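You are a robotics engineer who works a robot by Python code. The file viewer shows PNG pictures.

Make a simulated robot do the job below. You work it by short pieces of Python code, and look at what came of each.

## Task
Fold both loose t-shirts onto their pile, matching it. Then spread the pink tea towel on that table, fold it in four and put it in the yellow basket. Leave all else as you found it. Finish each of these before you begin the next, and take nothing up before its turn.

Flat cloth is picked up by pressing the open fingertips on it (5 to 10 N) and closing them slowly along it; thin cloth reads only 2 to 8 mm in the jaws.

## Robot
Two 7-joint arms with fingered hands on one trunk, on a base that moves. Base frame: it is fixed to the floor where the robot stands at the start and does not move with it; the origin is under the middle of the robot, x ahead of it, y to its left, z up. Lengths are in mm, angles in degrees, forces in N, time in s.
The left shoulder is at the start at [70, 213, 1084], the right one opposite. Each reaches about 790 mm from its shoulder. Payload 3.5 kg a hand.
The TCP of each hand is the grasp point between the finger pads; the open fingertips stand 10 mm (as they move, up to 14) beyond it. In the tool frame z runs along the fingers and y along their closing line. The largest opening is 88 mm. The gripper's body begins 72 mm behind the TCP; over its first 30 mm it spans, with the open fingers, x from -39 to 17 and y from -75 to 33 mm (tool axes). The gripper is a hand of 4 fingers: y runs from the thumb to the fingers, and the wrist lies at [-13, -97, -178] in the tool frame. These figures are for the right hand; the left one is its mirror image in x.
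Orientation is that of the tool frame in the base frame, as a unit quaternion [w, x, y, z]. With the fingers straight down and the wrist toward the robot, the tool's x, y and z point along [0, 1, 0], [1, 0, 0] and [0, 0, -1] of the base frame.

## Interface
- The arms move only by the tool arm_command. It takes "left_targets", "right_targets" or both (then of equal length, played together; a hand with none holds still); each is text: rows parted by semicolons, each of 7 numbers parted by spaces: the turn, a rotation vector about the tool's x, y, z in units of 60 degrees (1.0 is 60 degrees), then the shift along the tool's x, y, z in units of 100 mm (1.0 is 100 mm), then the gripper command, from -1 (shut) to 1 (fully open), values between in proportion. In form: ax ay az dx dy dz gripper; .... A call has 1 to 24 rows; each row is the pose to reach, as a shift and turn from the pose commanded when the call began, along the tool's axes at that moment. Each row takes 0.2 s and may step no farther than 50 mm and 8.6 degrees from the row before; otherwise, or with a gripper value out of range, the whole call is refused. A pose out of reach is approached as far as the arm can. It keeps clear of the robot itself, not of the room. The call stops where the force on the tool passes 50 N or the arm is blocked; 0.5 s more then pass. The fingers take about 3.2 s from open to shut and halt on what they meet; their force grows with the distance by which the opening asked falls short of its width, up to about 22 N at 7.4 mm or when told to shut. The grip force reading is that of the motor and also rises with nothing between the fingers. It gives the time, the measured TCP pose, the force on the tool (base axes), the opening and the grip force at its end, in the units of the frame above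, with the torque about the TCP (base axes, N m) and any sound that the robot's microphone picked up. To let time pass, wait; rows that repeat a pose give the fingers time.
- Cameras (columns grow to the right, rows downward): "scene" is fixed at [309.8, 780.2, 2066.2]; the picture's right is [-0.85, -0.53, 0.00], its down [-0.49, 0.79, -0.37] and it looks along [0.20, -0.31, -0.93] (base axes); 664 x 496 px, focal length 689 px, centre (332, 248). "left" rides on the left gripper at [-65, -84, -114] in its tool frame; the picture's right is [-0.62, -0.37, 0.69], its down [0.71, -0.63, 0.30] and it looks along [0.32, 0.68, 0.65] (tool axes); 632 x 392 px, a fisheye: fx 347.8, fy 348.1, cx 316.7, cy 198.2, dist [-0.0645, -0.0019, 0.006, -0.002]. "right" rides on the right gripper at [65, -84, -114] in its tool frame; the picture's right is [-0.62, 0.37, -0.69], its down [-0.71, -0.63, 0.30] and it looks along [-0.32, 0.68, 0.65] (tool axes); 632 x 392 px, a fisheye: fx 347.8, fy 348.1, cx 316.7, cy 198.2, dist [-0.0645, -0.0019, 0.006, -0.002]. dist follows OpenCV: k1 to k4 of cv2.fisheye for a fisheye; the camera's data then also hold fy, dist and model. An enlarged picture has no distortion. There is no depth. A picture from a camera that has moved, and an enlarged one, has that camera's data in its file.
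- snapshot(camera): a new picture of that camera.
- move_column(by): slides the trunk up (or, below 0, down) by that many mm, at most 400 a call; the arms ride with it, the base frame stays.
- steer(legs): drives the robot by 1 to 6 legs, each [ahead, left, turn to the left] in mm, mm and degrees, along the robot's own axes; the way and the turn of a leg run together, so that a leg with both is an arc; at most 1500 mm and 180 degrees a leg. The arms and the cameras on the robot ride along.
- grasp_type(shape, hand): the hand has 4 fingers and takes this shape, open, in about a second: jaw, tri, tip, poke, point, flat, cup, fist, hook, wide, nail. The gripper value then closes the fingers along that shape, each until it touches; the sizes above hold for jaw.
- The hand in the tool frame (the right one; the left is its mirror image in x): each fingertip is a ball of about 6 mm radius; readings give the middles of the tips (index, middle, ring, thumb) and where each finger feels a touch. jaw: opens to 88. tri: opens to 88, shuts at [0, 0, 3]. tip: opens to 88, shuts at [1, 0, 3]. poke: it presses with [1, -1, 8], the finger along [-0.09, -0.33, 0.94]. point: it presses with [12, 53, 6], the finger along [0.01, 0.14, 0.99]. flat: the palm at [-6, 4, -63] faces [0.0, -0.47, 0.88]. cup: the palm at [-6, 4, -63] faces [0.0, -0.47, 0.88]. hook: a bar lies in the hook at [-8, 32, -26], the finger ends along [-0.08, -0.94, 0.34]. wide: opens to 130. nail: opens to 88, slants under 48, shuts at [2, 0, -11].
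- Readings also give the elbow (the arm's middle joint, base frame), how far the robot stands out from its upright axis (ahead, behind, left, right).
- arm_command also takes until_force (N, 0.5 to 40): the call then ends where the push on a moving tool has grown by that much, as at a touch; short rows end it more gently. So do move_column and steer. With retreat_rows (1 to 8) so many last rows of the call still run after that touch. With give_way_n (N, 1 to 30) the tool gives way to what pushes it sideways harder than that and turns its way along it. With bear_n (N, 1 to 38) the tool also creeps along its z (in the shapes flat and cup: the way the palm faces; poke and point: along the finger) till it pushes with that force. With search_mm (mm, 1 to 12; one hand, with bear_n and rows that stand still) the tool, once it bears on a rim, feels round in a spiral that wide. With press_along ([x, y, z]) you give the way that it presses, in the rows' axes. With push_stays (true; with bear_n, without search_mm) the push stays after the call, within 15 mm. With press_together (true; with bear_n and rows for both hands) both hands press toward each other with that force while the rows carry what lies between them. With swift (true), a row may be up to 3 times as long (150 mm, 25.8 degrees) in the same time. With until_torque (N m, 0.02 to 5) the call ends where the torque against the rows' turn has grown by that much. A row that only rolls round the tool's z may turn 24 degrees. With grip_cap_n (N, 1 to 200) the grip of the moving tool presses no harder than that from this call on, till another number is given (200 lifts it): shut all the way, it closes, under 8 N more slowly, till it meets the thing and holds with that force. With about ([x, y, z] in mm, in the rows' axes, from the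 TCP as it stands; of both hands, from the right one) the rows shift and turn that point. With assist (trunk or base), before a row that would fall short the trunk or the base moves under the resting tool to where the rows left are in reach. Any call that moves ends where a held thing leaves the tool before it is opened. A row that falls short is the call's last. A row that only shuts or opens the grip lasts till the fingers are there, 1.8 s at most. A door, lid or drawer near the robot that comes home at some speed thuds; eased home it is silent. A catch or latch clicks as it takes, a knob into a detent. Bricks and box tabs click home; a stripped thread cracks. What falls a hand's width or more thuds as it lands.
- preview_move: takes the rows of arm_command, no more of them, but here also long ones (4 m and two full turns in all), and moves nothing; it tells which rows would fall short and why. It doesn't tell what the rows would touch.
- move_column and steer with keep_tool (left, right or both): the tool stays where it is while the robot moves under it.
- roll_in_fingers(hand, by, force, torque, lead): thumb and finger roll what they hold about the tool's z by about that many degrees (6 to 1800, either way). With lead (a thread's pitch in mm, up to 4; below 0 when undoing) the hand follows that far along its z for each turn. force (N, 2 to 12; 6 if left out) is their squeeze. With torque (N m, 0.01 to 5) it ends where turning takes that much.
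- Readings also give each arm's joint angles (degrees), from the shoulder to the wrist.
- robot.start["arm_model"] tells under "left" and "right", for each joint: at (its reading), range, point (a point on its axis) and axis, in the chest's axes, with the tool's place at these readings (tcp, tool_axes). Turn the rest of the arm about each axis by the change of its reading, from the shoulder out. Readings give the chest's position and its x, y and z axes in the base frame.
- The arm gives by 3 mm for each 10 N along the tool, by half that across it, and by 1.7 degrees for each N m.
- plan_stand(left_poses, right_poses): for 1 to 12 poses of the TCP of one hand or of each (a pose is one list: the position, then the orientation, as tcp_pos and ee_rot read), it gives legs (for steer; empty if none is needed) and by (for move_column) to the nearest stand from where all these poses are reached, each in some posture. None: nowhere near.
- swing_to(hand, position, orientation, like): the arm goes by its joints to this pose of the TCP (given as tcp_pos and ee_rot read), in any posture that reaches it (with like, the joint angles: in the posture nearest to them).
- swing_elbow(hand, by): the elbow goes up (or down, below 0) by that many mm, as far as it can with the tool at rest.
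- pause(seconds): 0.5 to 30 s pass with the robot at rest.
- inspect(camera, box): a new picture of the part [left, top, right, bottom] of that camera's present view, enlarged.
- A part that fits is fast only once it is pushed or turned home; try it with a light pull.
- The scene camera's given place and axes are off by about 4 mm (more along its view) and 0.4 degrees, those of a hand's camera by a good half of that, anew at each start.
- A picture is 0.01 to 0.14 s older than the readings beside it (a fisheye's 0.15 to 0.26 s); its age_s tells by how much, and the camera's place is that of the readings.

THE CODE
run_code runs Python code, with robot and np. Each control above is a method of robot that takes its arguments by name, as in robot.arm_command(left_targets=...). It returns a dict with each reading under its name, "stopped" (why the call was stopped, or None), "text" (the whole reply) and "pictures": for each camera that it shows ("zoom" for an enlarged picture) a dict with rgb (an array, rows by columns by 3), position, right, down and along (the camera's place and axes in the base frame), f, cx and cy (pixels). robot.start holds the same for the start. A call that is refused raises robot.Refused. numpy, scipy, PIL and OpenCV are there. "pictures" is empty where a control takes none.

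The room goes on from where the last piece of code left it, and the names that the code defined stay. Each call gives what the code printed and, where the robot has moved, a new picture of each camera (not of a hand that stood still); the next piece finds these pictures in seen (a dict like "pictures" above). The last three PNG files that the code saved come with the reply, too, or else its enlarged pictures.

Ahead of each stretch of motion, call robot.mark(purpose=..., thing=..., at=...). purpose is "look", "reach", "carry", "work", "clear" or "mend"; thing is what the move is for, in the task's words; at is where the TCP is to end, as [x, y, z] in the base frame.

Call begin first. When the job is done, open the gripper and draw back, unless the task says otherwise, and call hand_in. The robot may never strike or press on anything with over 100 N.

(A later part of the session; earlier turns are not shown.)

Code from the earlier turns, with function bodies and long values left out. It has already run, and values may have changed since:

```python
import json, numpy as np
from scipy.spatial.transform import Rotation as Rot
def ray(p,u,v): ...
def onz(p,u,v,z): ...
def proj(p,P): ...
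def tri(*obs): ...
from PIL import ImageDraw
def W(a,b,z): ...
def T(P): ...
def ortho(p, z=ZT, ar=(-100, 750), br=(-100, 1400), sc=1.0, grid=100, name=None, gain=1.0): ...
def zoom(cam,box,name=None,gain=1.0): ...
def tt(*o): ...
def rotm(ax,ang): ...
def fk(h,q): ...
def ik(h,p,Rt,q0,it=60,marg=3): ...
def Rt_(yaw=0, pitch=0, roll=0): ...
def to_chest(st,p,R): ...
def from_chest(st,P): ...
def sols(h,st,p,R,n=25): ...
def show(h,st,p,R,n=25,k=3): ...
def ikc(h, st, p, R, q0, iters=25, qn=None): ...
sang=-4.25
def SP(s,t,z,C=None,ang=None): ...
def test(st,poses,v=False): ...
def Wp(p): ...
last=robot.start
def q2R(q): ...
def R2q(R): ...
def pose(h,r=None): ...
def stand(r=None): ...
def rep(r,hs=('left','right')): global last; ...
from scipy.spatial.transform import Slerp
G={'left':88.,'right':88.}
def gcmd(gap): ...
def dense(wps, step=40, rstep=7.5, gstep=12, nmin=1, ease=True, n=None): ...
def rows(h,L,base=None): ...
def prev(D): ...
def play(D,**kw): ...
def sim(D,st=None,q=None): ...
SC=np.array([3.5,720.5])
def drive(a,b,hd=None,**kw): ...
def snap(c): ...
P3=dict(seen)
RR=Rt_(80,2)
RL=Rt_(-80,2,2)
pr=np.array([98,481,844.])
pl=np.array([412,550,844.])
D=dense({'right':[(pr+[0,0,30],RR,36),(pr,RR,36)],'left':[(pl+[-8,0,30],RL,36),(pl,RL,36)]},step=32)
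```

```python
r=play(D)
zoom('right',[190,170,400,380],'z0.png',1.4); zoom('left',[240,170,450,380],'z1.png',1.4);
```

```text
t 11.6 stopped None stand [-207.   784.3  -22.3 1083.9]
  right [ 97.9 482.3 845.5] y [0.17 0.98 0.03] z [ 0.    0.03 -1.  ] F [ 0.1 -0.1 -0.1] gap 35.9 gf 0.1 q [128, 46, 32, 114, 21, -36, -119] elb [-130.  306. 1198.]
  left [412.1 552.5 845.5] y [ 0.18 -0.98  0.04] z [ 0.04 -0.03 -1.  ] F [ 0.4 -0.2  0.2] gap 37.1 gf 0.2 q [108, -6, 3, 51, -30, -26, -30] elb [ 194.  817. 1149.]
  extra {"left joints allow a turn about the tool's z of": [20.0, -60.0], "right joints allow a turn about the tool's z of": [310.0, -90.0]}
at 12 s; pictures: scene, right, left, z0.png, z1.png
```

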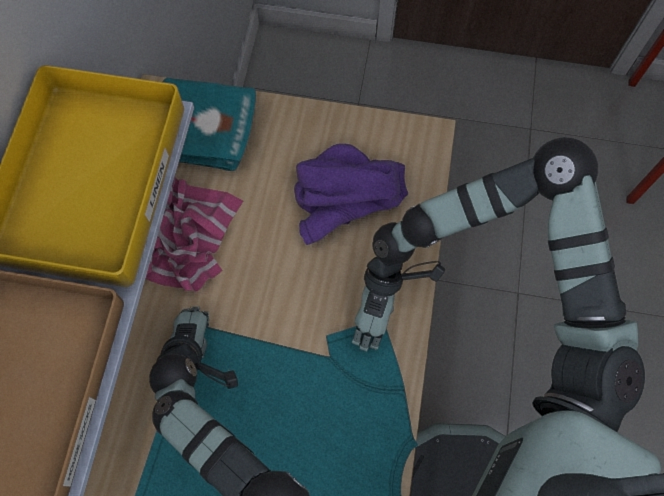

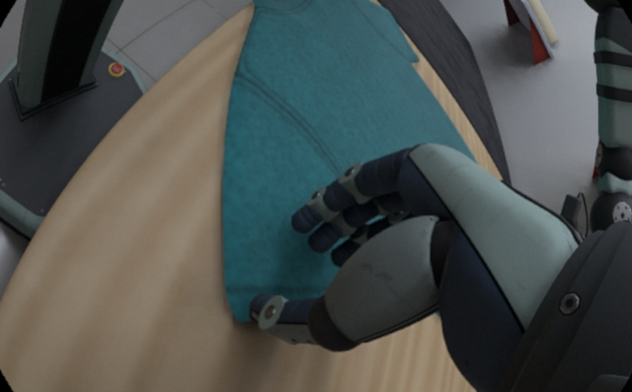

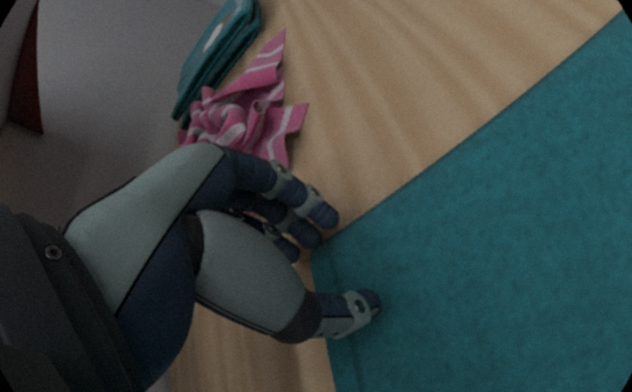

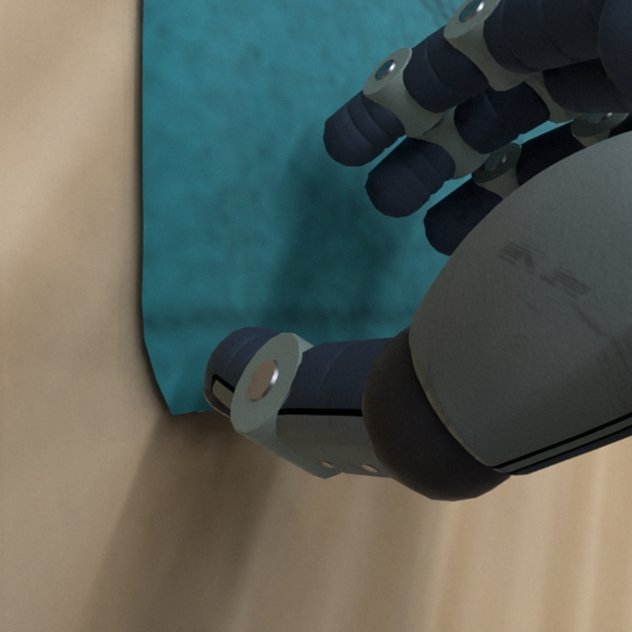

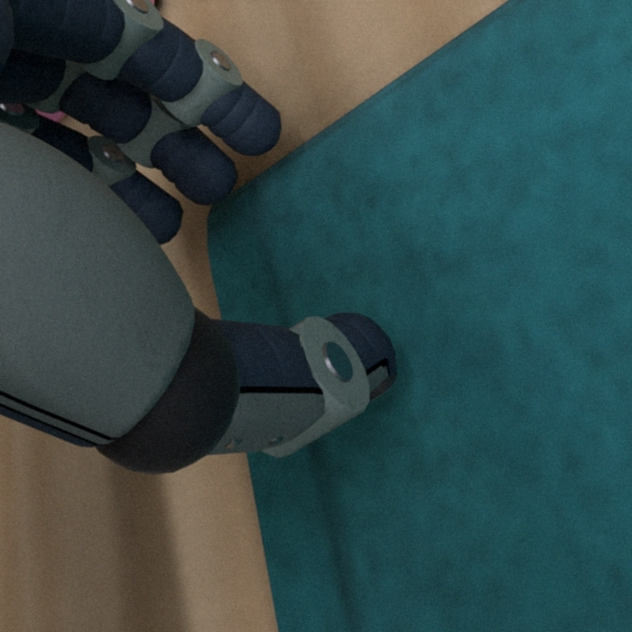

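```python
P4=dict(seen)
print('R corner',tt((P3['right'],151,311),(seen['right'],237,322)))
print('L corner',tt((P3['left'],367,285),(seen['left'],310,251)))
def tips(h,r=None):
    r=r or last; p,R=pose(h,r); return np.array([p+R@np.array(t) for t in r[h+'_fingertips']])
print(tips('right').round(1)); print(tips('left').round(1))
print(T(onz(seen['left'],310,251,827)).round(),T(onz(seen['left'],420,174,827)).round(),T(onz(seen['right'],237,322,827)).round())
```

```text
R corner (array([ 85., 446., 834.]), [0.0, 0.0])
L corner (array([444., 519., 822.]), [1.0, 1.0])
[[ 97.4 506.1 842.4]
 [111.2 504.5 843.4]
 [124.4 501.6 846.2]
 [ 93.9 458.9 843. ]]
[[411.7 528.5 842.6]
 [425.4 529.8 844. ]
 [439.3 532.2 847.4]
 [407.3 577.3 842.5]]
[441. 523. 827.] [364. 531. 827.] [ 89. 448. 827.]
at 12 s; pictures: none, as the robot has not moved
```

```python
def press(hs,f=6,n=7):
    D={h:[(*pose(h),G[h])]*n for h in hs}
    return play(D,bear_n=f)
def close(shift,f=6,n=8,extra=3,to=0):
    # shift: {hand: vector moved while closing}
    D={}
    for h,s in shift.items():
        p,R=pose(h); g0=G[h]
        D[h]=[(p+np.asarray(s)*min(1,(i+1)/n),R,g0+(to-g0)*min(1,(i+1)/n)) for i in range(n+extra)]
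    return play(D,bear_n=f) if f else play(D)
def ydir(h):
    y=pose(h)[1][:,1].copy(); y[2]=0; return y/np.linalg.norm(y)
robot.mark(purpose='work',thing='teal t-shirt',at=Wp(pose('right')[0]).round().tolist())
r=press(['left','right']); print(r['text'][:200])
if not r['stopped']:
    r=close({'right':16*ydir('right'),'left':-16*ydir('left')})
    print(r['text'])
zoom('right',[190,170,400,380],'z0.png',1.4); zoom('left',[240,170,450,380],'z1.png',1.4);
```

```text
t 13.5 stopped None stand [-207.   784.3  -22.3 1084. ]
  left [412.2 552.5 836.8] y [ 0.17 -0.98  0.04] z [ 0.05 -0.03 -1.  ] F [-0.8  0.8  7.1] gap 37.1 gf 0.1 q [107, -6, 3, 49, -30, -26, -31] elb [ 195.  815. 1140.]
  right [ 98.6 482.9 832.5] y [0.17 0.99 0.03] z [ 0.01  0.02 -1.  ] F [-0.8 -0.7  8.2] gap 36.4 gf 0.1 q [126, 46, 32, 114, 20, -35, -120] elb [-122.  306. 1193.]
  extra {'left_mean force': [-0.38, 0.23, 3.09], 'right_mean force': [0.15, -0.37, 2.12], "left joints allow a turn about the tool's z of": [20.0, -60.0], "right joints allow a turn about the tool's z of": [90.0, -90.0]}
time: 13.5
left_tcp_pos: [673.0, 652.0, 836.8]
left_ee_rot: [0.012, 0.96, 0.28, 0.024]
left_wrist_force: [-1.0, 0.4, 7.1]
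left_mean force: [-0.38, 0.23, 3.09]
left_ft_torque: [0.15, 0.13, 0.01]
left_f
t 16.4 stopped None stand [-207.   784.3  -22.3 1084. ]
  right [101.9 499.3 832.2] y [0.17 0.98 0.03] z [ 0.01  0.03 -1.  ] F [ 1.8 -0.2  5.9] gap 4.4 gf 21.4 q [125, 44, 34, 115, 19, -33, -118] elb [-115.  309. 1192.]
  left [410.4 567.7 835.2] y [ 0.17 -0.98  0.05] z [ 0.04 -0.04 -1.  ] F [-0.7 -0.6  7.3] gap 7.5 gf 21.9 q [109, -5, 2, 55, -32, -22, -32] elb [ 196.  822. 1152.]
  extra {'left_mean force': [0.41, -0.7, 7.0], 'right_mean force': [0.34, -0.39, 6.02], "left joints allow a turn about the tool's z of": [20.0, -70.0], "right joints allow a turn about the tool's z of": [90.0, -90.0]}
time: 16.4
left_tcp_pos: [665.5, 665.4, 835.2]
left_ee_rot: [0.017, 0.96, 0.28, 0.024]
left_wrist_force: [-0.4, -0.8, 7.3]
left_mean force: [0.41, -0.7, 7.0]
left_ft_torque: [-0.11, 0.0, -0.02]
left_finger_gap: 7.5
left_grasp_force: 21.9
left_shape: jaw
left_fingertips: [[-6.0, 11.8, 3.9], [9.0, 8.8, 1.8], [23.3, 5.7, -0.3], [-2.9, 2.1, -2.0]]
left_joint angles: [109.0, -5.1, 1.8, 54.7, -31.6, -22.4, -32.2]
left_elbow: [370.0, 818.9, 1152.0]
right_tcp_pos: [406.5, 484.4, 832.2]
right_ee_rot: [0.0, -0.11, 0.994, 0.016]
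right_wrist_force: [1.7, 0.5, 5.9]
right_mean force: [0.34, -0.39, 6.02]
right_ft_torque: [0.08, 0.05, -0.02]
right_finger_gap: 4.4
right_grasp_force: 21.4
right_shape: jaw
right_fingertips: [[9.7, 7.5, 3.2], [-8.5, 6.0, 1.7], [-23.9, 4.3, 0.5], [2.6, -0.7, -0.9]]
right_joint angles: [125.1, 44.2, 33.6, 114.8, 18.7, -32.8, -117.8]
right_elbow: [278.9, 226.1, 1192.1]
left joints allow a turn about the tool's z of: [20.0, -70.0]
right joints allow a turn about the tool's z of: [90.0, -90.0]
trunk travel left (down, up): [-647.0, 193.0]
robot x, y, heading: [12.2, 629.8, 0.1]
stands out: [700.0, 260.0, 270.0, 480.0]
chest position: [15.2, 632.1, 1084.0]
chest axes: [[1.0, 0.0007, -0.0023], [-0.0007, 1.0, 0.0007], [0.0023, -0.0007, 1.0]]
at 17 s; pictures: scene, right, left, z0.png, z1.png
```

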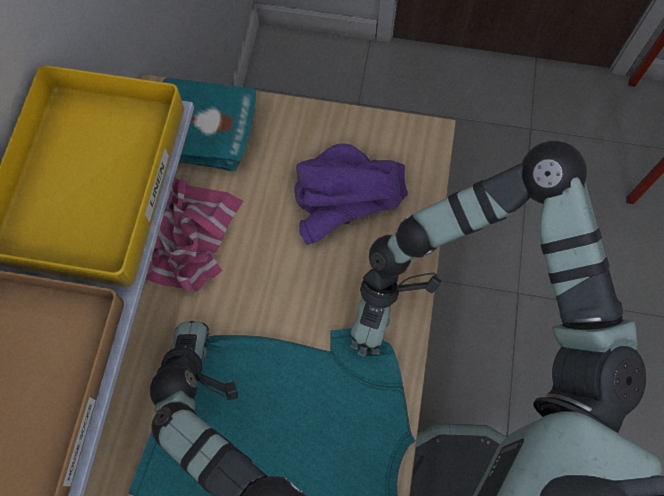

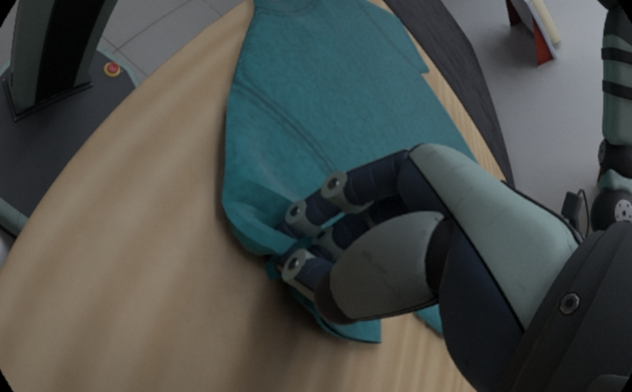

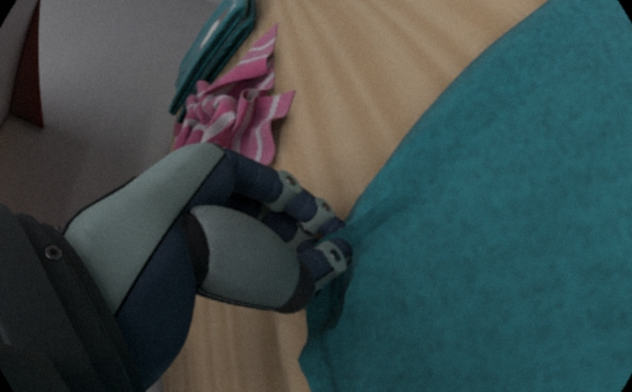

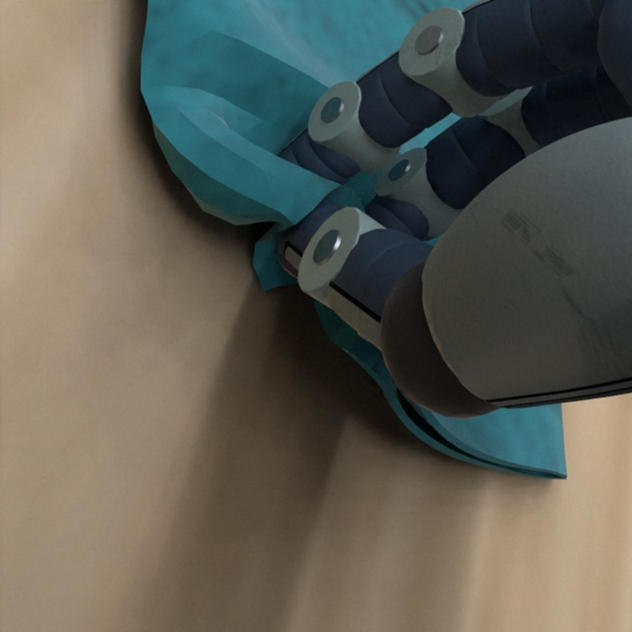

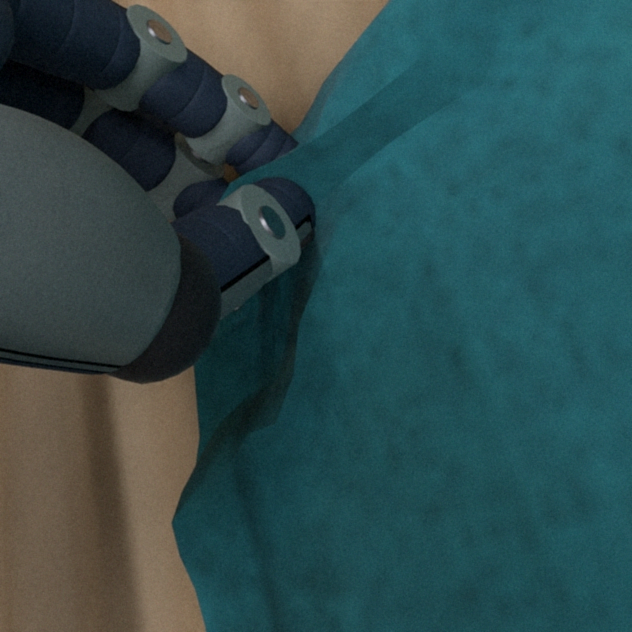

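```python
ortho(seen['scene'],z=827,br=(400,900),ar=(-50,520),sc=1.6,name='o1.png',gain=1.3,grid=50)
ortho(seen['right'],z=827,br=(400,1000),ar=(-50,520),sc=1.6,name='o2.png',gain=1.3,grid=50)
def toS(p,C=None,ang=None):
    C=SC if C is None else C; ang=sang if ang is None else ang
    d=np.asarray(p)[:2]-C; c,s=np.cos(np.radians(ang)),np.sin(np.radians(ang)); return np.array([d[0]*c+d[1]*s,-d[0]*s+d[1]*c])
for h in ('left','right'): print(h,toS(pose(h)[0]),[toS(t).round() for t in tips(h)])
```

```text
left [ 417.10026338 -122.22160643] [array([ 414., -135.]), array([ 428., -129.]), array([ 441., -122.]), array([ 415., -125.])]
right [ 114.52488179 -213.27180386] [array([ 106., -205.]), array([ 124., -208.]), array([ 139., -211.]), array([ 112., -214.])]
at 17 s; pictures: o1.png, o2.png
```

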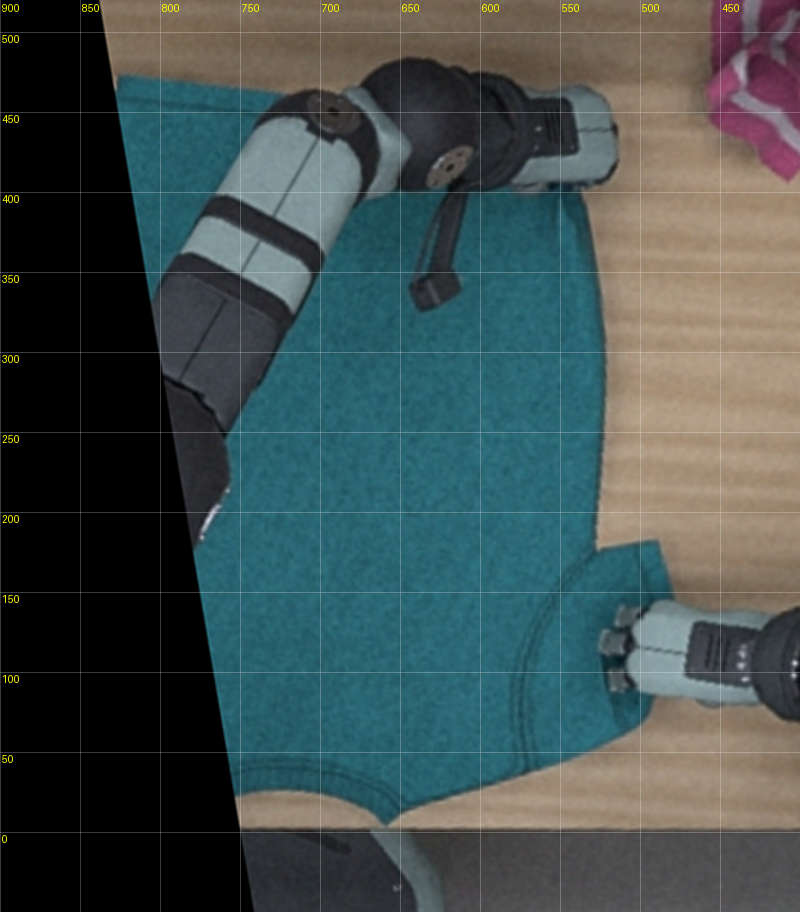

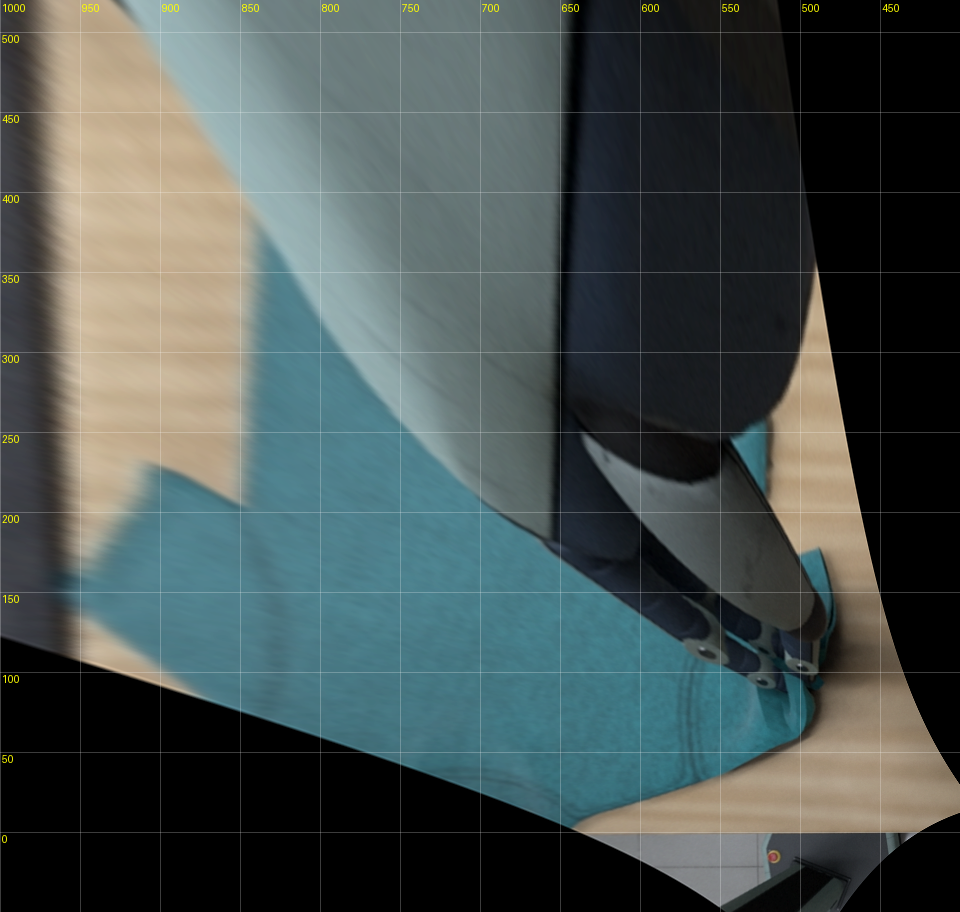

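```python
SC=np.array([9.8,712.7]); sang=-6.2
OFF={'right':np.array([-4.,-4,-3]),'left':np.array([1.,1,0])}
def arc(h,t1,z1,apex,R1,N,s1=None,lift0=0.):
    p0,R0_=pose(h); s0,t0=toS(p0-OFF[h]); s1=s0 if s1 is None else s1
    sl=Slerp([0,1],Rot.from_matrix([R0_,R1])); L=[]
    for i in range(1,N+1):
        u=i/N; u=0.5*u+0.5*(3*u*u-2*u**3); ph=np.pi*u
        w=0.6*(1-np.cos(ph))/2+0.4*u
        z0=p0[2]-OFF[h][2]
        L.append((SP(s0+(s1-s0)*w,t0+(t1-t0)*w,z0+(z1-z0)*u+apex*np.sin(ph))+OFF[h],sl(u).as_matrix(),G[h]))
    return L
D={'right':arc('right',22,851,85,Rt_(84,-22),16),'left':arc('left',-52,850,32,Rt_(-88,20,2),16)}
r=prev(D)
if 'every row is in reach' in r['text']:
    robot.mark(purpose='work',thing='teal t-shirt',at=Wp(D['right'][-1][0]).round().tolist())
    r=play(D)
```

```text
preview N 16 : every row is in reach
left fingertips at the last pose, as now bent (base frame): [[651.0, 700.0, 847.0], [663.0, 709.0, 847.0], [674.0, 718.0, 848.0], [649.0, 711.0, 848.0]]
right fingertips at the last pose, as now bent (base frame): [[334.0, 698.0, 839.0], [352.0, 702.0, 840.0], [366.0, 704.0, 843.0], [343.0, 694.0, 845.0]]
t 21.0 stopped None stand [-207.   784.3  -22.3 1083.5]
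  right [125.4 717.4 844.5] y [ 0.09  0.92 -0.38] z [-0.05 -0.37 -0.93] F [ 0.3 -0.5 -0.1] gap 0.0 gf 21.8 q [128, -6, 56, 110, 27, -21, -76] elb [  20.  520. 1249.]
  left [415.2 617.3 845.1] y [ 0.03 -0.94  0.34] z [ 0.05 -0.33 -0.94] F [0.5 0.3 0.2] gap 7.5 gf 22.4 q [107, 9, 2, 61, -50, -15, -47] elb [ 223.  889. 1142.]
  extra {"left joints allow a turn about the tool's z of": [20.0, -140.0], "right joints allow a turn about the tool's z of": [50.0, -40.0]}
at 21 s; pictures: scene, right, left
```

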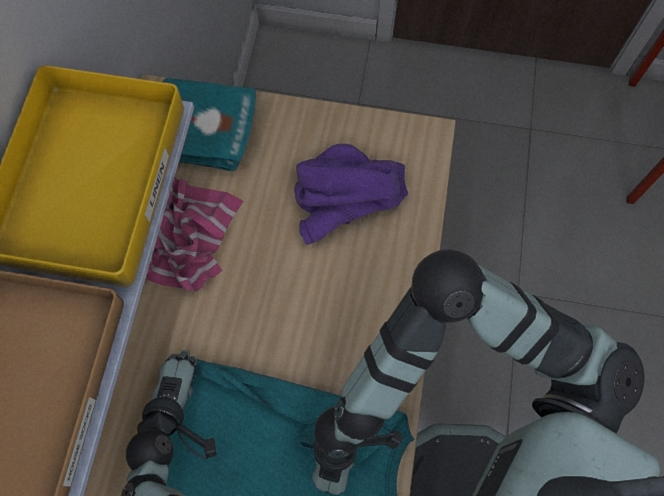

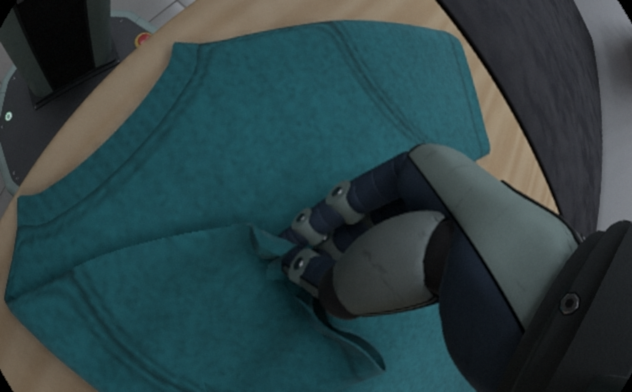

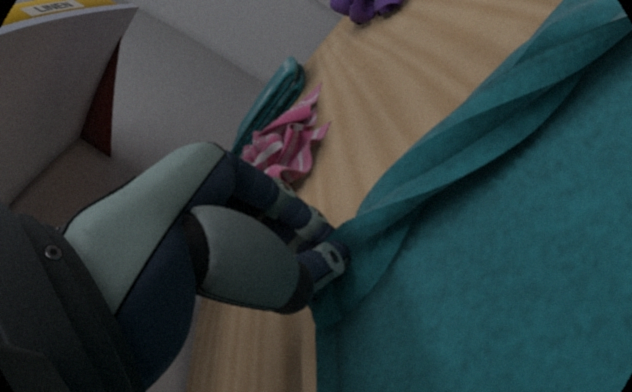

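```python
def draw_lines(im,lines,ar,br,sc,col=(255,0,0,200)):
    d=ImageDraw.Draw(im,'RGBA')
    for L in lines: d.line([((br[1]-p[1])*sc,(ar[1]-p[0])*sc) for p in L],fill=col,width=1)
    return im
def oview(p,name,ar=(-50,520),br=(400,1000),sc=1.6,z=828,lines=None,gain=1.5):
    im=ortho(p,z=z,br=br,ar=ar,sc=sc,gain=gain,grid=50)
    if lines: draw_lines(im,lines,ar,br,sc)
    im.save(name)
FL=lambda:[[SP(0,t,0),SP(448,t,0)] for t in (-87,0,87)]
oview(seen['scene'],'o1.png',br=(450,880),lines=FL(),z=832)
oview(seen['right'],'o2.png',lines=FL(),ar=(-50,350))
zoom('left',[280,20,632,372],'z1.png',1.7);
```

```text
at 21 s; pictures: o1.png, o2.png, z1.png
```

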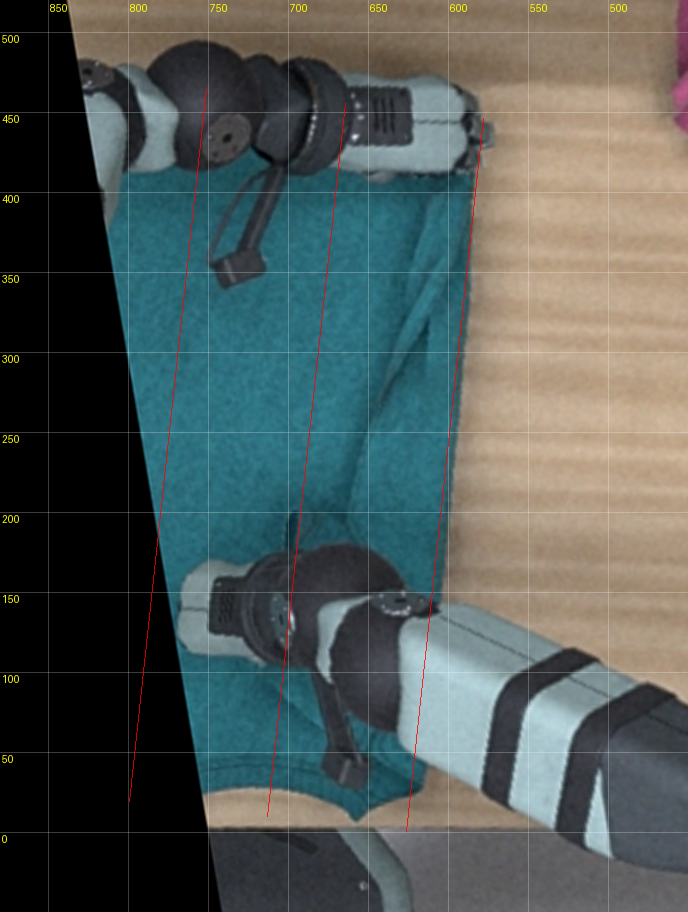

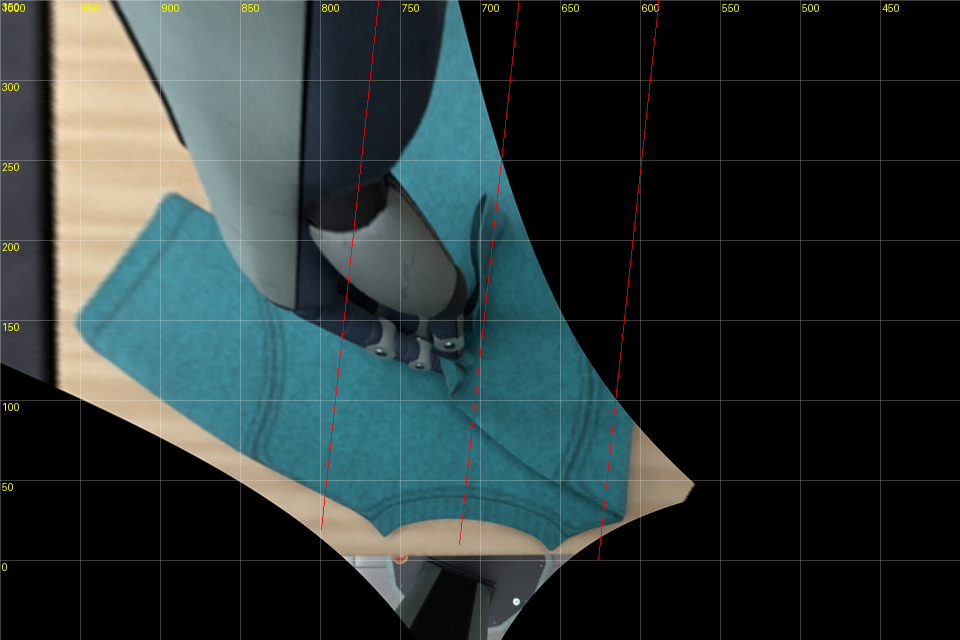

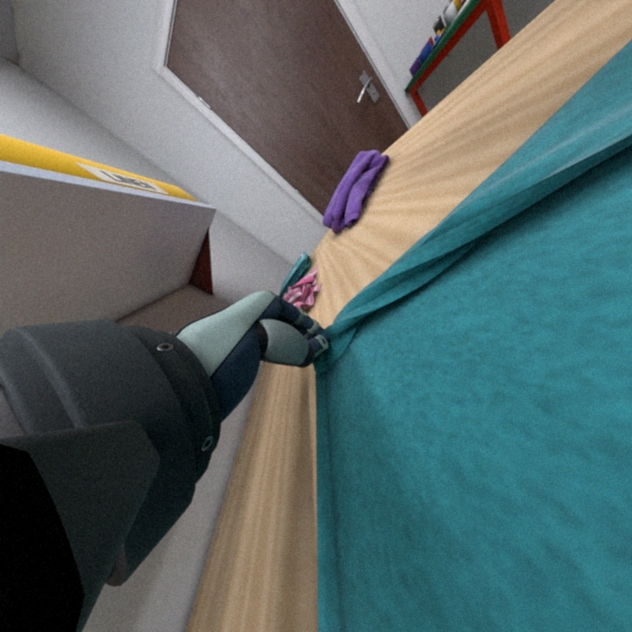

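```python
def vS(s,t,z): return SP(s,t,z)-SP(0,0,0)
pR,R_R=pose('right'); pL,R_L=pose('left')
D=dense({'right':[(pR+vS(0,14,0),R_R,0)],'left':[(pL+vS(2,18,0),R_L,0)]},step=8)
r=play(D)
robot.mark(purpose='clear',thing='teal t-shirt',at=Wp(pR+vS(0,90,90)).round().tolist())
pR,R_R=pose('right'); pL,R_L=pose('left')
D=dense({'right':[(pR+vS(0,8,3),R_R,18),(pR+vS(0,34,8),R_R,34),(pR+vS(0,60,35),R_R,36),(pR+vS(0,90,90),Rt_(80,-10),36)],
         'left':[(pL+vS(0,8,3),R_L,18),(pL+vS(0,34,6),R_L,34),(pL+vS(0,55,30),R_L,36),(pL+vS(-20,110,75),Rt_(-85,8,2),36)]},step=22,gstep=5.5)
r=play(D)
oview(snap('scene'),'o1.png',br=(450,880),lines=FL(),z=832)
```

```text
t 22.2 stopped None stand [-207.   784.3  -22.3 1083.5]
  right [127.3 731.1 844.8] y [ 0.09  0.92 -0.38] z [-0.05 -0.37 -0.93] F [ 0.  -0.7  0.1] gap 0.0 gf 22.1 q [127, -8, 57, 109, 27, -21, -75] elb [  23.  530. 1247.]
  left [419.5 634.9 845.9] y [ 0.03 -0.94  0.34] z [ 0.05 -0.33 -0.94] F [0.1 0.1 0.2] gap 7.5 gf 21.9 q [107, 11, 1, 61, -52, -16, -48] elb [ 225.  899. 1143.]
  extra {"left joints allow a turn about the tool's z of": [20.0, -140.0], "right joints allow a turn about the tool's z of": [40.0, -40.0]}
t 25.8 stopped None stand [-207.   784.3  -22.3 1083. ]
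  right [136.9 820.8 934.3] y [ 0.18  0.97 -0.17] z [-0.03 -0.17 -0.98] F [ 0.1 -0.1  0. ] gap 35.9 gf 0.0 q [131, -6, 71, 104, 27, -24, -64] elb [  10.  533. 1266.]
  left [411.8 746.7 921.1] y [ 0.08 -0.99  0.14] z [ 0.05 -0.14 -0.99] F [ 0.3 -0.   0. ] gap 35.0 gf 0.1 q [129, 13, -14, 79, -53, -25, -48] elb [ 190.  933. 1242.]
  extra {"left joints allow a turn about the tool's z of": [40.0, -120.0], "right joints allow a turn about the tool's z of": [40.0, -40.0]}
at 26 s; pictures: scene, right, left, o1.png
```

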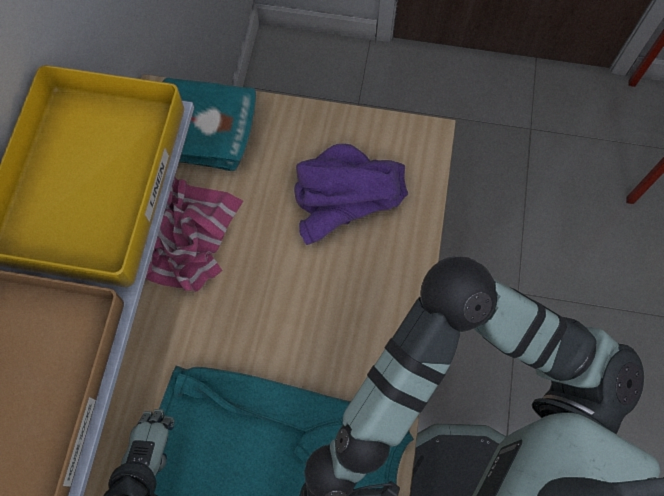

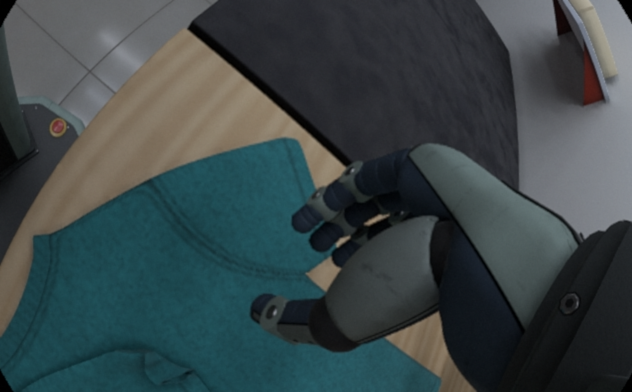

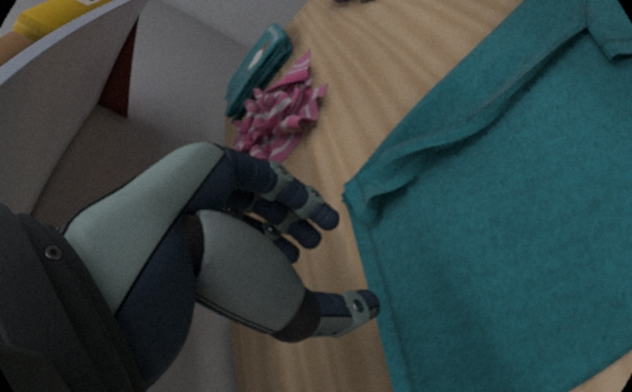

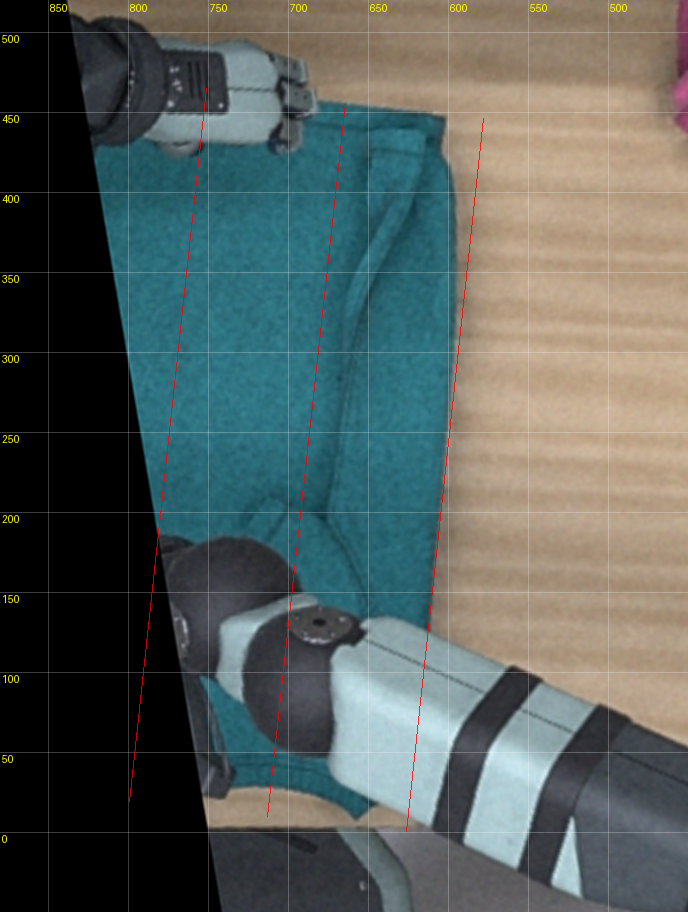

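```python
P5=dict(seen)
zoom('left',[325,110,465,250],'z0.png',1.7)
zoom('right',[90,290,250,392],'z1.png',1.7)
oview(seen['left'],'o2.png',br=(550,880),ar=(100,500),sc=2.4,lines=FL(),z=831)
```

```text
at 26 s; pictures: z0.png, z1.png, o2.png
```

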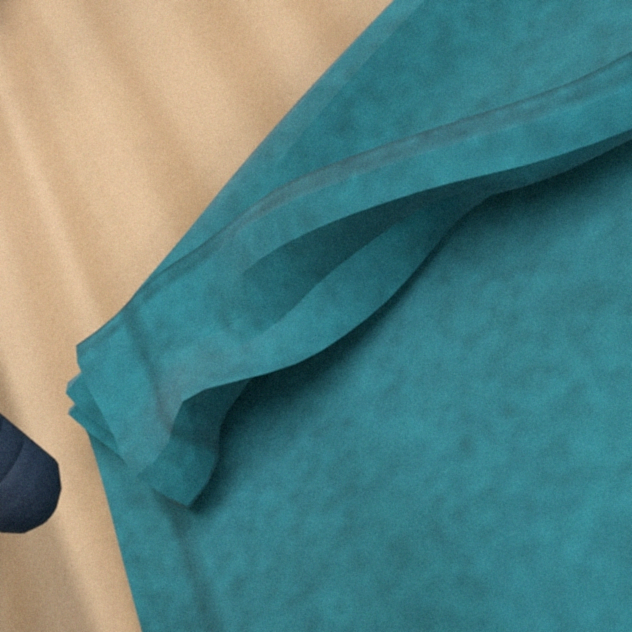

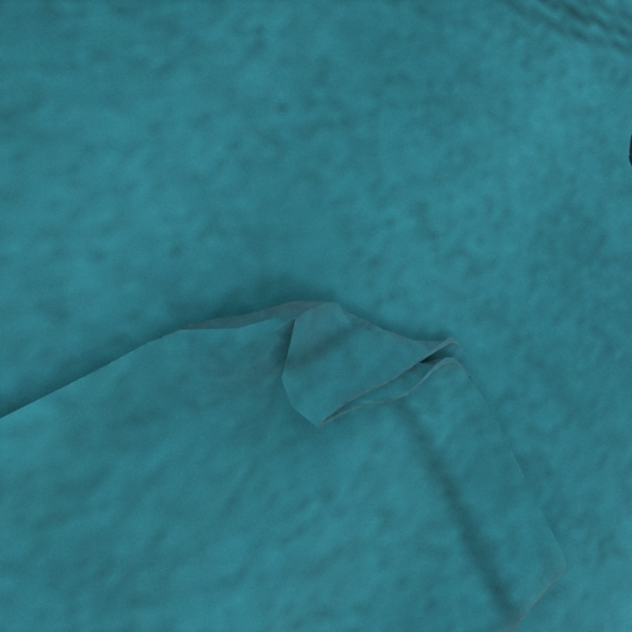

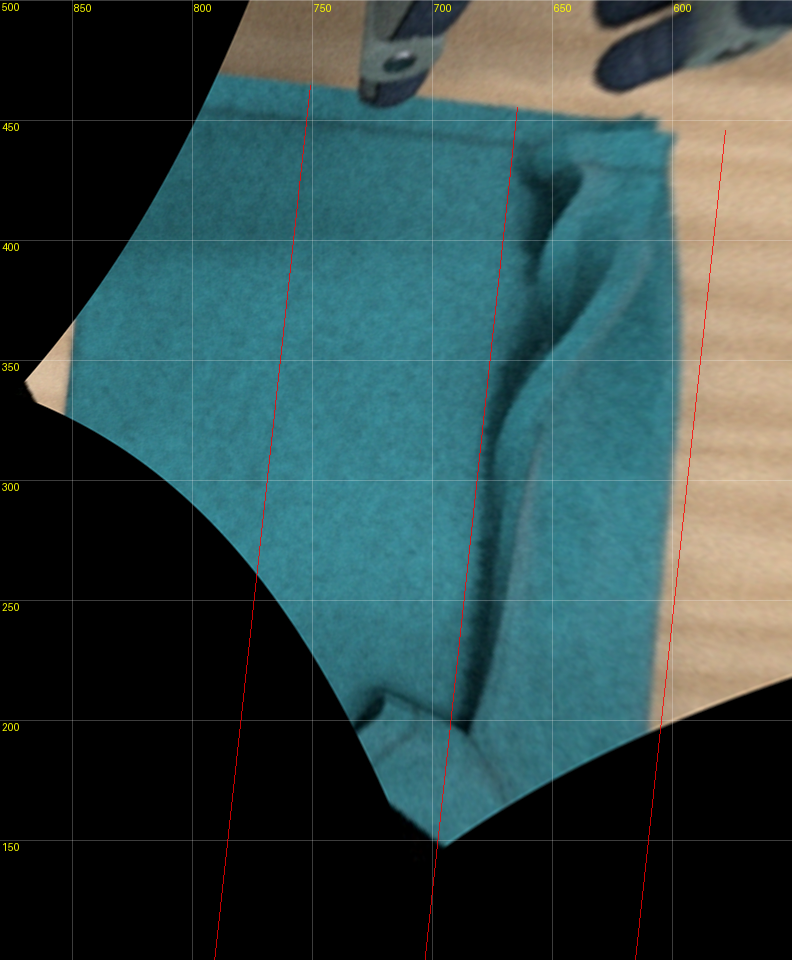

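```python
for nm,uv in [('sleeve tip',(298,140)),('sleeve top',(285,137)),('armpit',(305,273)),('hem corner',(440,378)),('neckL',(34,235)),('shoulder',(155,178))]:
    p=T(onz(seen['right'],*uv,825)); print(nm,p.round(),toS(p-OFF['right']).round())
for uv in [(632,300),(520,362),(345,188),(520,8),(392,385)]:
    p=T(onz(seen['left'],*uv,829)); print(uv,p.round(),toS(p-OFF['left']).round())
oview(seen['right'],'o1.png',br=(650,1020),ar=(-20,520),sc=1.8,lines=FL(),z=825)
```

```text
sleeve tip [150. 957. 825.] [116. 262.]
sleeve top [137. 950. 825.] [105. 254.]
armpit [212. 858. 825.] [189. 170.]
hem corner [476. 831. 825.] [454. 172.]
neckL [ 16. 763. 825.] [ 4. 55.]
shoulder [ 68. 849. 825.] [ 47. 146.]
(632, 300) [314. 831. 829.] [289. 149.]
(520, 362) [385. 815. 829.] [361. 141.]
(345, 188) [445. 601. 829.] [444. -65.]
(520, 8) [204. 610. 829.] [204. -82.]
(392, 385) [470. 783. 829.] [449. 119.]
at 26 s; pictures: o1.png
```

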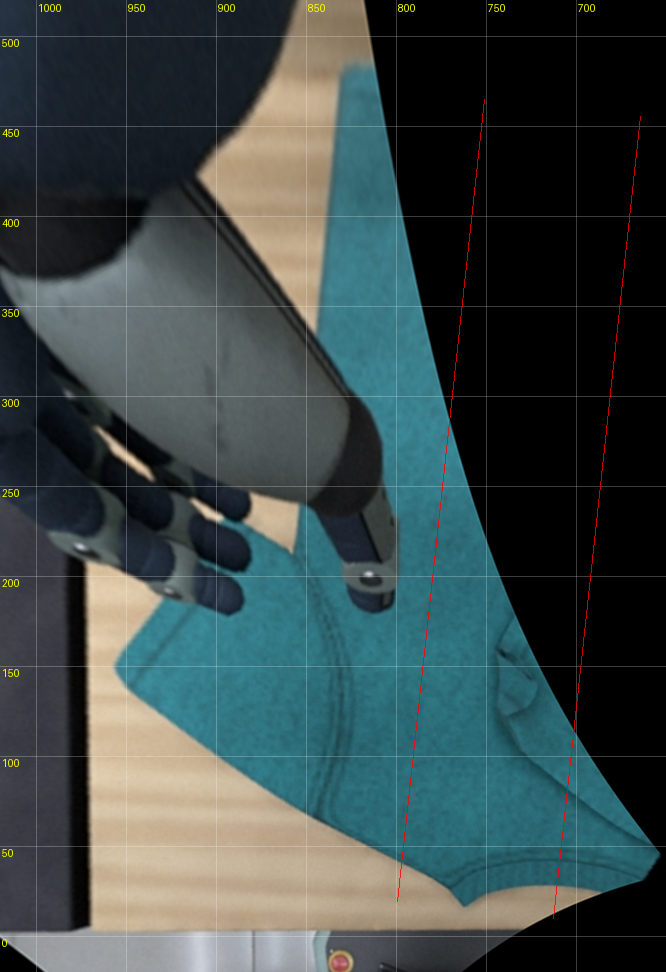

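```python
posesL={'left':[(SP(114,236,835),Rt_(-92,2)),(SP(114,87,940),Rt_(-94,-10)),(SP(114,-50,845),Rt_(-96,-22))],
        'right':[(SP(433,151,835),Rt_(55,2,-2)),(SP(433,87,875),Rt_(70,10,-2)),(SP(433,20,845),Rt_(82,20,-2))]}
res=[]
for a in (-210,-185):
    for hd in (5,12,20,28):
      for b in (560,600,640,680):
        res.append((test((a,b,hd,1084),posesL),a,b,hd,1084))
res.sort(reverse=True); print(res[:10])
test(res[0][1:],posesL,True)
```

```text
[(24, -185, 600, 20, 1084), (22, -185, 560, 28, 1084), (21, -210, 600, 20, 1084), (20, -210, 560, 28, 1084), (18, -185, 680, 12, 1084), (18, -185, 640, 12, 1084), (18, -210, 680, 12, 1084), (17, -185, 640, 20, 1084), (16, -185, 600, 28, 1084), (16, -210, 640, 20, 1084)]
left [149. 935. 835.] q [ 126.   37.   21.   99.    9.  -52. -127.] elb [ -53. 1051. 1208.] wr [ 165. 1038. 1009.] 44
left [133. 787. 940.] q [ 132.   32.   59.  118.   38.  -39. -106.] elb [ -46. 1019. 1249.] wr [ 149.  851. 1132.] 26
left [118. 651. 845.] q [116.   1.  70. 114.  46. -16. -89.] elb [  68.  891. 1205.] wr [ 133.  673. 1046.] 24
right [457. 816. 835.] q [ 99.   4.  56.  50.  31. -12. -63.] elb [ 227.  526. 1115.] wr [ 403.  728. 1010.] 27
right [450. 752. 875.] q [105.  25.  57.  71.  19. -15. -77.] elb [ 242.  420. 1142.] wr [ 412.  632. 1034.] 48
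right [442. 686. 845.] q [ 99.  39.  55.  76.   3. -26. -92.] elb [ 238.  347. 1105.] wr [428. 534. 979.] 62
at 26 s; pictures: none, as the robot has not moved
```

```python
robot.mark(purpose='reach',thing='teal t-shirt',at=Wp(SP(114,236,835)).round().tolist())
r=drive(-205,608,17)
RR=Rt_(52,2,-2); RL=Rt_(-92,2)
pr=SP(432,152,868); pl=SP(114,236,868)
D=dense({'right':[(np.array([150,740,940]),Rt_(85,0),30),(np.array([330,760,915]),Rt_(65,0),26),(pr,RR,26)],'left':[(np.array([240,990,930]),Rt_(-65,4),30),(np.array([175,965,905]),Rt_(-82,2),26),(pl,RL,26)]})
r=prev(D); sim(D)
```

```text
t 28.2 stopped None stand [-204.   610.7   16.  1082.9]
  left [300.2 968.  920.7] y [ 0.68 -0.72  0.14] z [ 0.12 -0.08 -0.99] F [-0.2  0.4  0. ] gap 35.0 gf 0.0 q [129, 13, -14, 79, -53, -24, -48] elb [  10.  973. 1242.]
  right [ 40.1 852.6 934.3] y [-0.47  0.86 -0.17] z [ 0.09 -0.15 -0.98] F [ 0.2 -0.1 -0.1] gap 35.9 gf 0.0 q [131, -6, 71, 104, 27, -24, -64] elb [ 122.  548. 1266.]
preview N 14 : every row is in reach
left fingertips at the last pose, as now bent (base frame): [[287.0, 881.0, 866.0], [300.0, 886.0, 866.0], [313.0, 891.0, 869.0], [274.0, 928.0, 864.0]]
right fingertips at the last pose, as now bent (base frame): [[614.0, 938.0, 866.0], [627.0, 934.0, 866.0], [641.0, 930.0, 870.0], [607.0, 890.0, 865.0]]
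right 0 [ 47. 837. 936.] [128.  -3.  73. 106.  31. -22. -65.] elb [ 134.  530. 1258.] wr [  86.  781. 1127.] e 0 m 20
right 4 [141. 741. 940.] [125.  26.  71. 125.  37.  -5. -55.] elb [ 172.  387. 1235.] wr [ 148.  645. 1119.] e 0 m 19
right 8 [302. 755. 921.] [118.  22.  64.  96.  37.  -8. -60.] elb [ 190.  412. 1204.] wr [ 278.  661. 1099.] e 0 m 45
right 12 [442. 809. 875.] [103.  -1.  56.  45.  34. -18. -63.] elb [ 192.  530. 1132.] wr [ 387.  722. 1050.] e 0 m 22
right 13 [456. 817. 868.] [100.  -6.  51.  35.  31. -23. -61.] elb [ 183.  555. 1116.] wr [ 397.  732. 1043.] e 0 m 17
left 0 [295. 972. 923.] [129.  17. -10.  78. -50. -29. -51.] elb [   4.  986. 1238.] wr [ 220. 1065. 1087.] e 0 m 34
left 4 [244. 990. 930.] [131.  26.  -4.  78. -44. -50. -67.] elb [ -25. 1018. 1238.] wr [ 206. 1094. 1100.] e 0 m 39
left 8 [183. 970. 910.] [137.  25.  -8.  91. -40. -54. -86.] elb [ -37. 1011. 1258.] wr [ 176. 1074. 1084.] e 0 m 33
left 12 [151. 939. 873.] [ 135.   22.   -7.   99.  -36.  -52. -101.] elb [ -24.  999. 1257.] wr [ 164. 1042. 1047.] e 0 m 35
left 13 [149. 935. 868.] [ 135.   22.   -7.  100.  -34.  -51. -103.] elb [ -22.  999. 1255.] wr [ 165. 1038. 1042.] e 0 m 35
at 28 s; pictures: scene, right, left
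```

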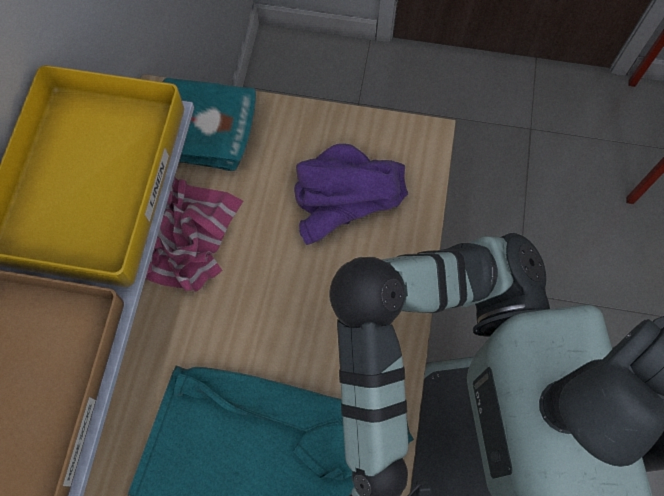

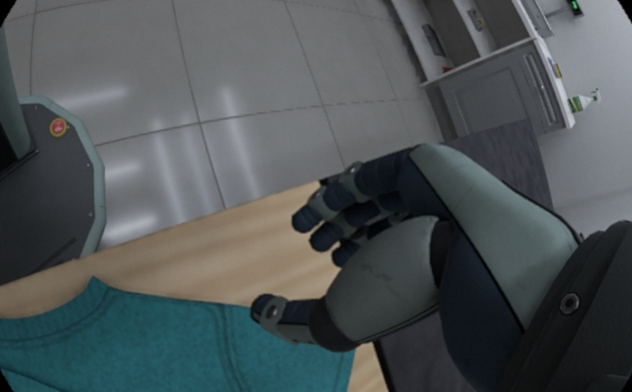

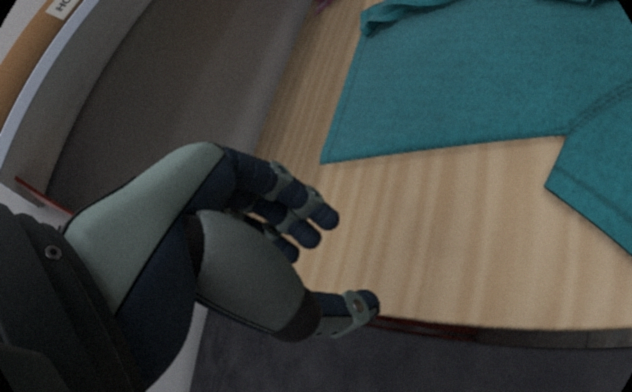

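```python
P6=dict(seen)
for nm,uv in [('hem',(321,163)),('armpit',(566,135)),('sleeve low',(545,186))]:
    p=T(onz(seen['left'],*uv,827)); print(nm,p.round(),toS(p).round())
r=play(D)
print(tips('right').round(1)); print(tips('left').round(1))
def otips(h,name,z=827,rad=90,sc=4,p=None,gain=1.5):
    p=p or snap(h); c=pose(h)[0]; ar=(round(c[0]/10)*10-rad,round(c[0]/10)*10+rad); br=(round(c[1]/10)*10-rad,round(c[1]/10)*10+rad)
    im=ortho(p,z=z,ar=ar,br=br,sc=sc,gain=gain,grid=20); d=ImageDraw.Draw(im,'RGBA')
    for t in tips(h):
        x,y=(br[1]-t[1])*sc,(ar[1]-t[0])*sc; d.ellipse([x-6*sc,y-6*sc,x+6*sc,y+6*sc],outline=(255,60,60,255))
    im.save(name); return p
otips('right','o1.png',z=825); otips('left','o2.png');
```

```text
hem [469. 837. 827.] [443. 173.]
armpit [212. 869. 827.] [184. 177.]
sleeve low [231. 901. 827.] [199. 211.]
t 32.0 stopped None stand [-203.9  610.5   16.  1083.1]
  right [455.9 817.1 867.9] y [0.61 0.79 0.04] z [ 0.05  0.01 -1.  ] F [ 0.2 -0.1  0. ] gap 26.4 gf 0.0 q [103, -3, 48, 44, 27, -21, -55] elb [ 190.  544. 1132.]
  left [148.5 934.6 867.5] y [-0.03 -1.    0.04] z [-0.   -0.04 -1.  ] F [0.3 0.2 0. ] gap 26.5 gf 0.1 q [129, 6, -26, 96, -67, -42, -88] elb [  24.  946. 1245.]
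  extra {"left joints allow a turn about the tool's z of": [80.0, -100.0], "right joints allow a turn about the tool's z of": [40.0, -20.0]}
[[463.5 835.2 865.6]
 [474.9 826.8 866.1]
 [486.8 818.4 869.1]
 [443.6 800.9 864.6]]
[[143.4 915.  865.6]
 [157.  915.2 865. ]
 [170.5 915.2 867.7]
 [148.8 954.8 862.9]]
at 32 s; pictures: scene, right, left, o1.png, o2.png
```

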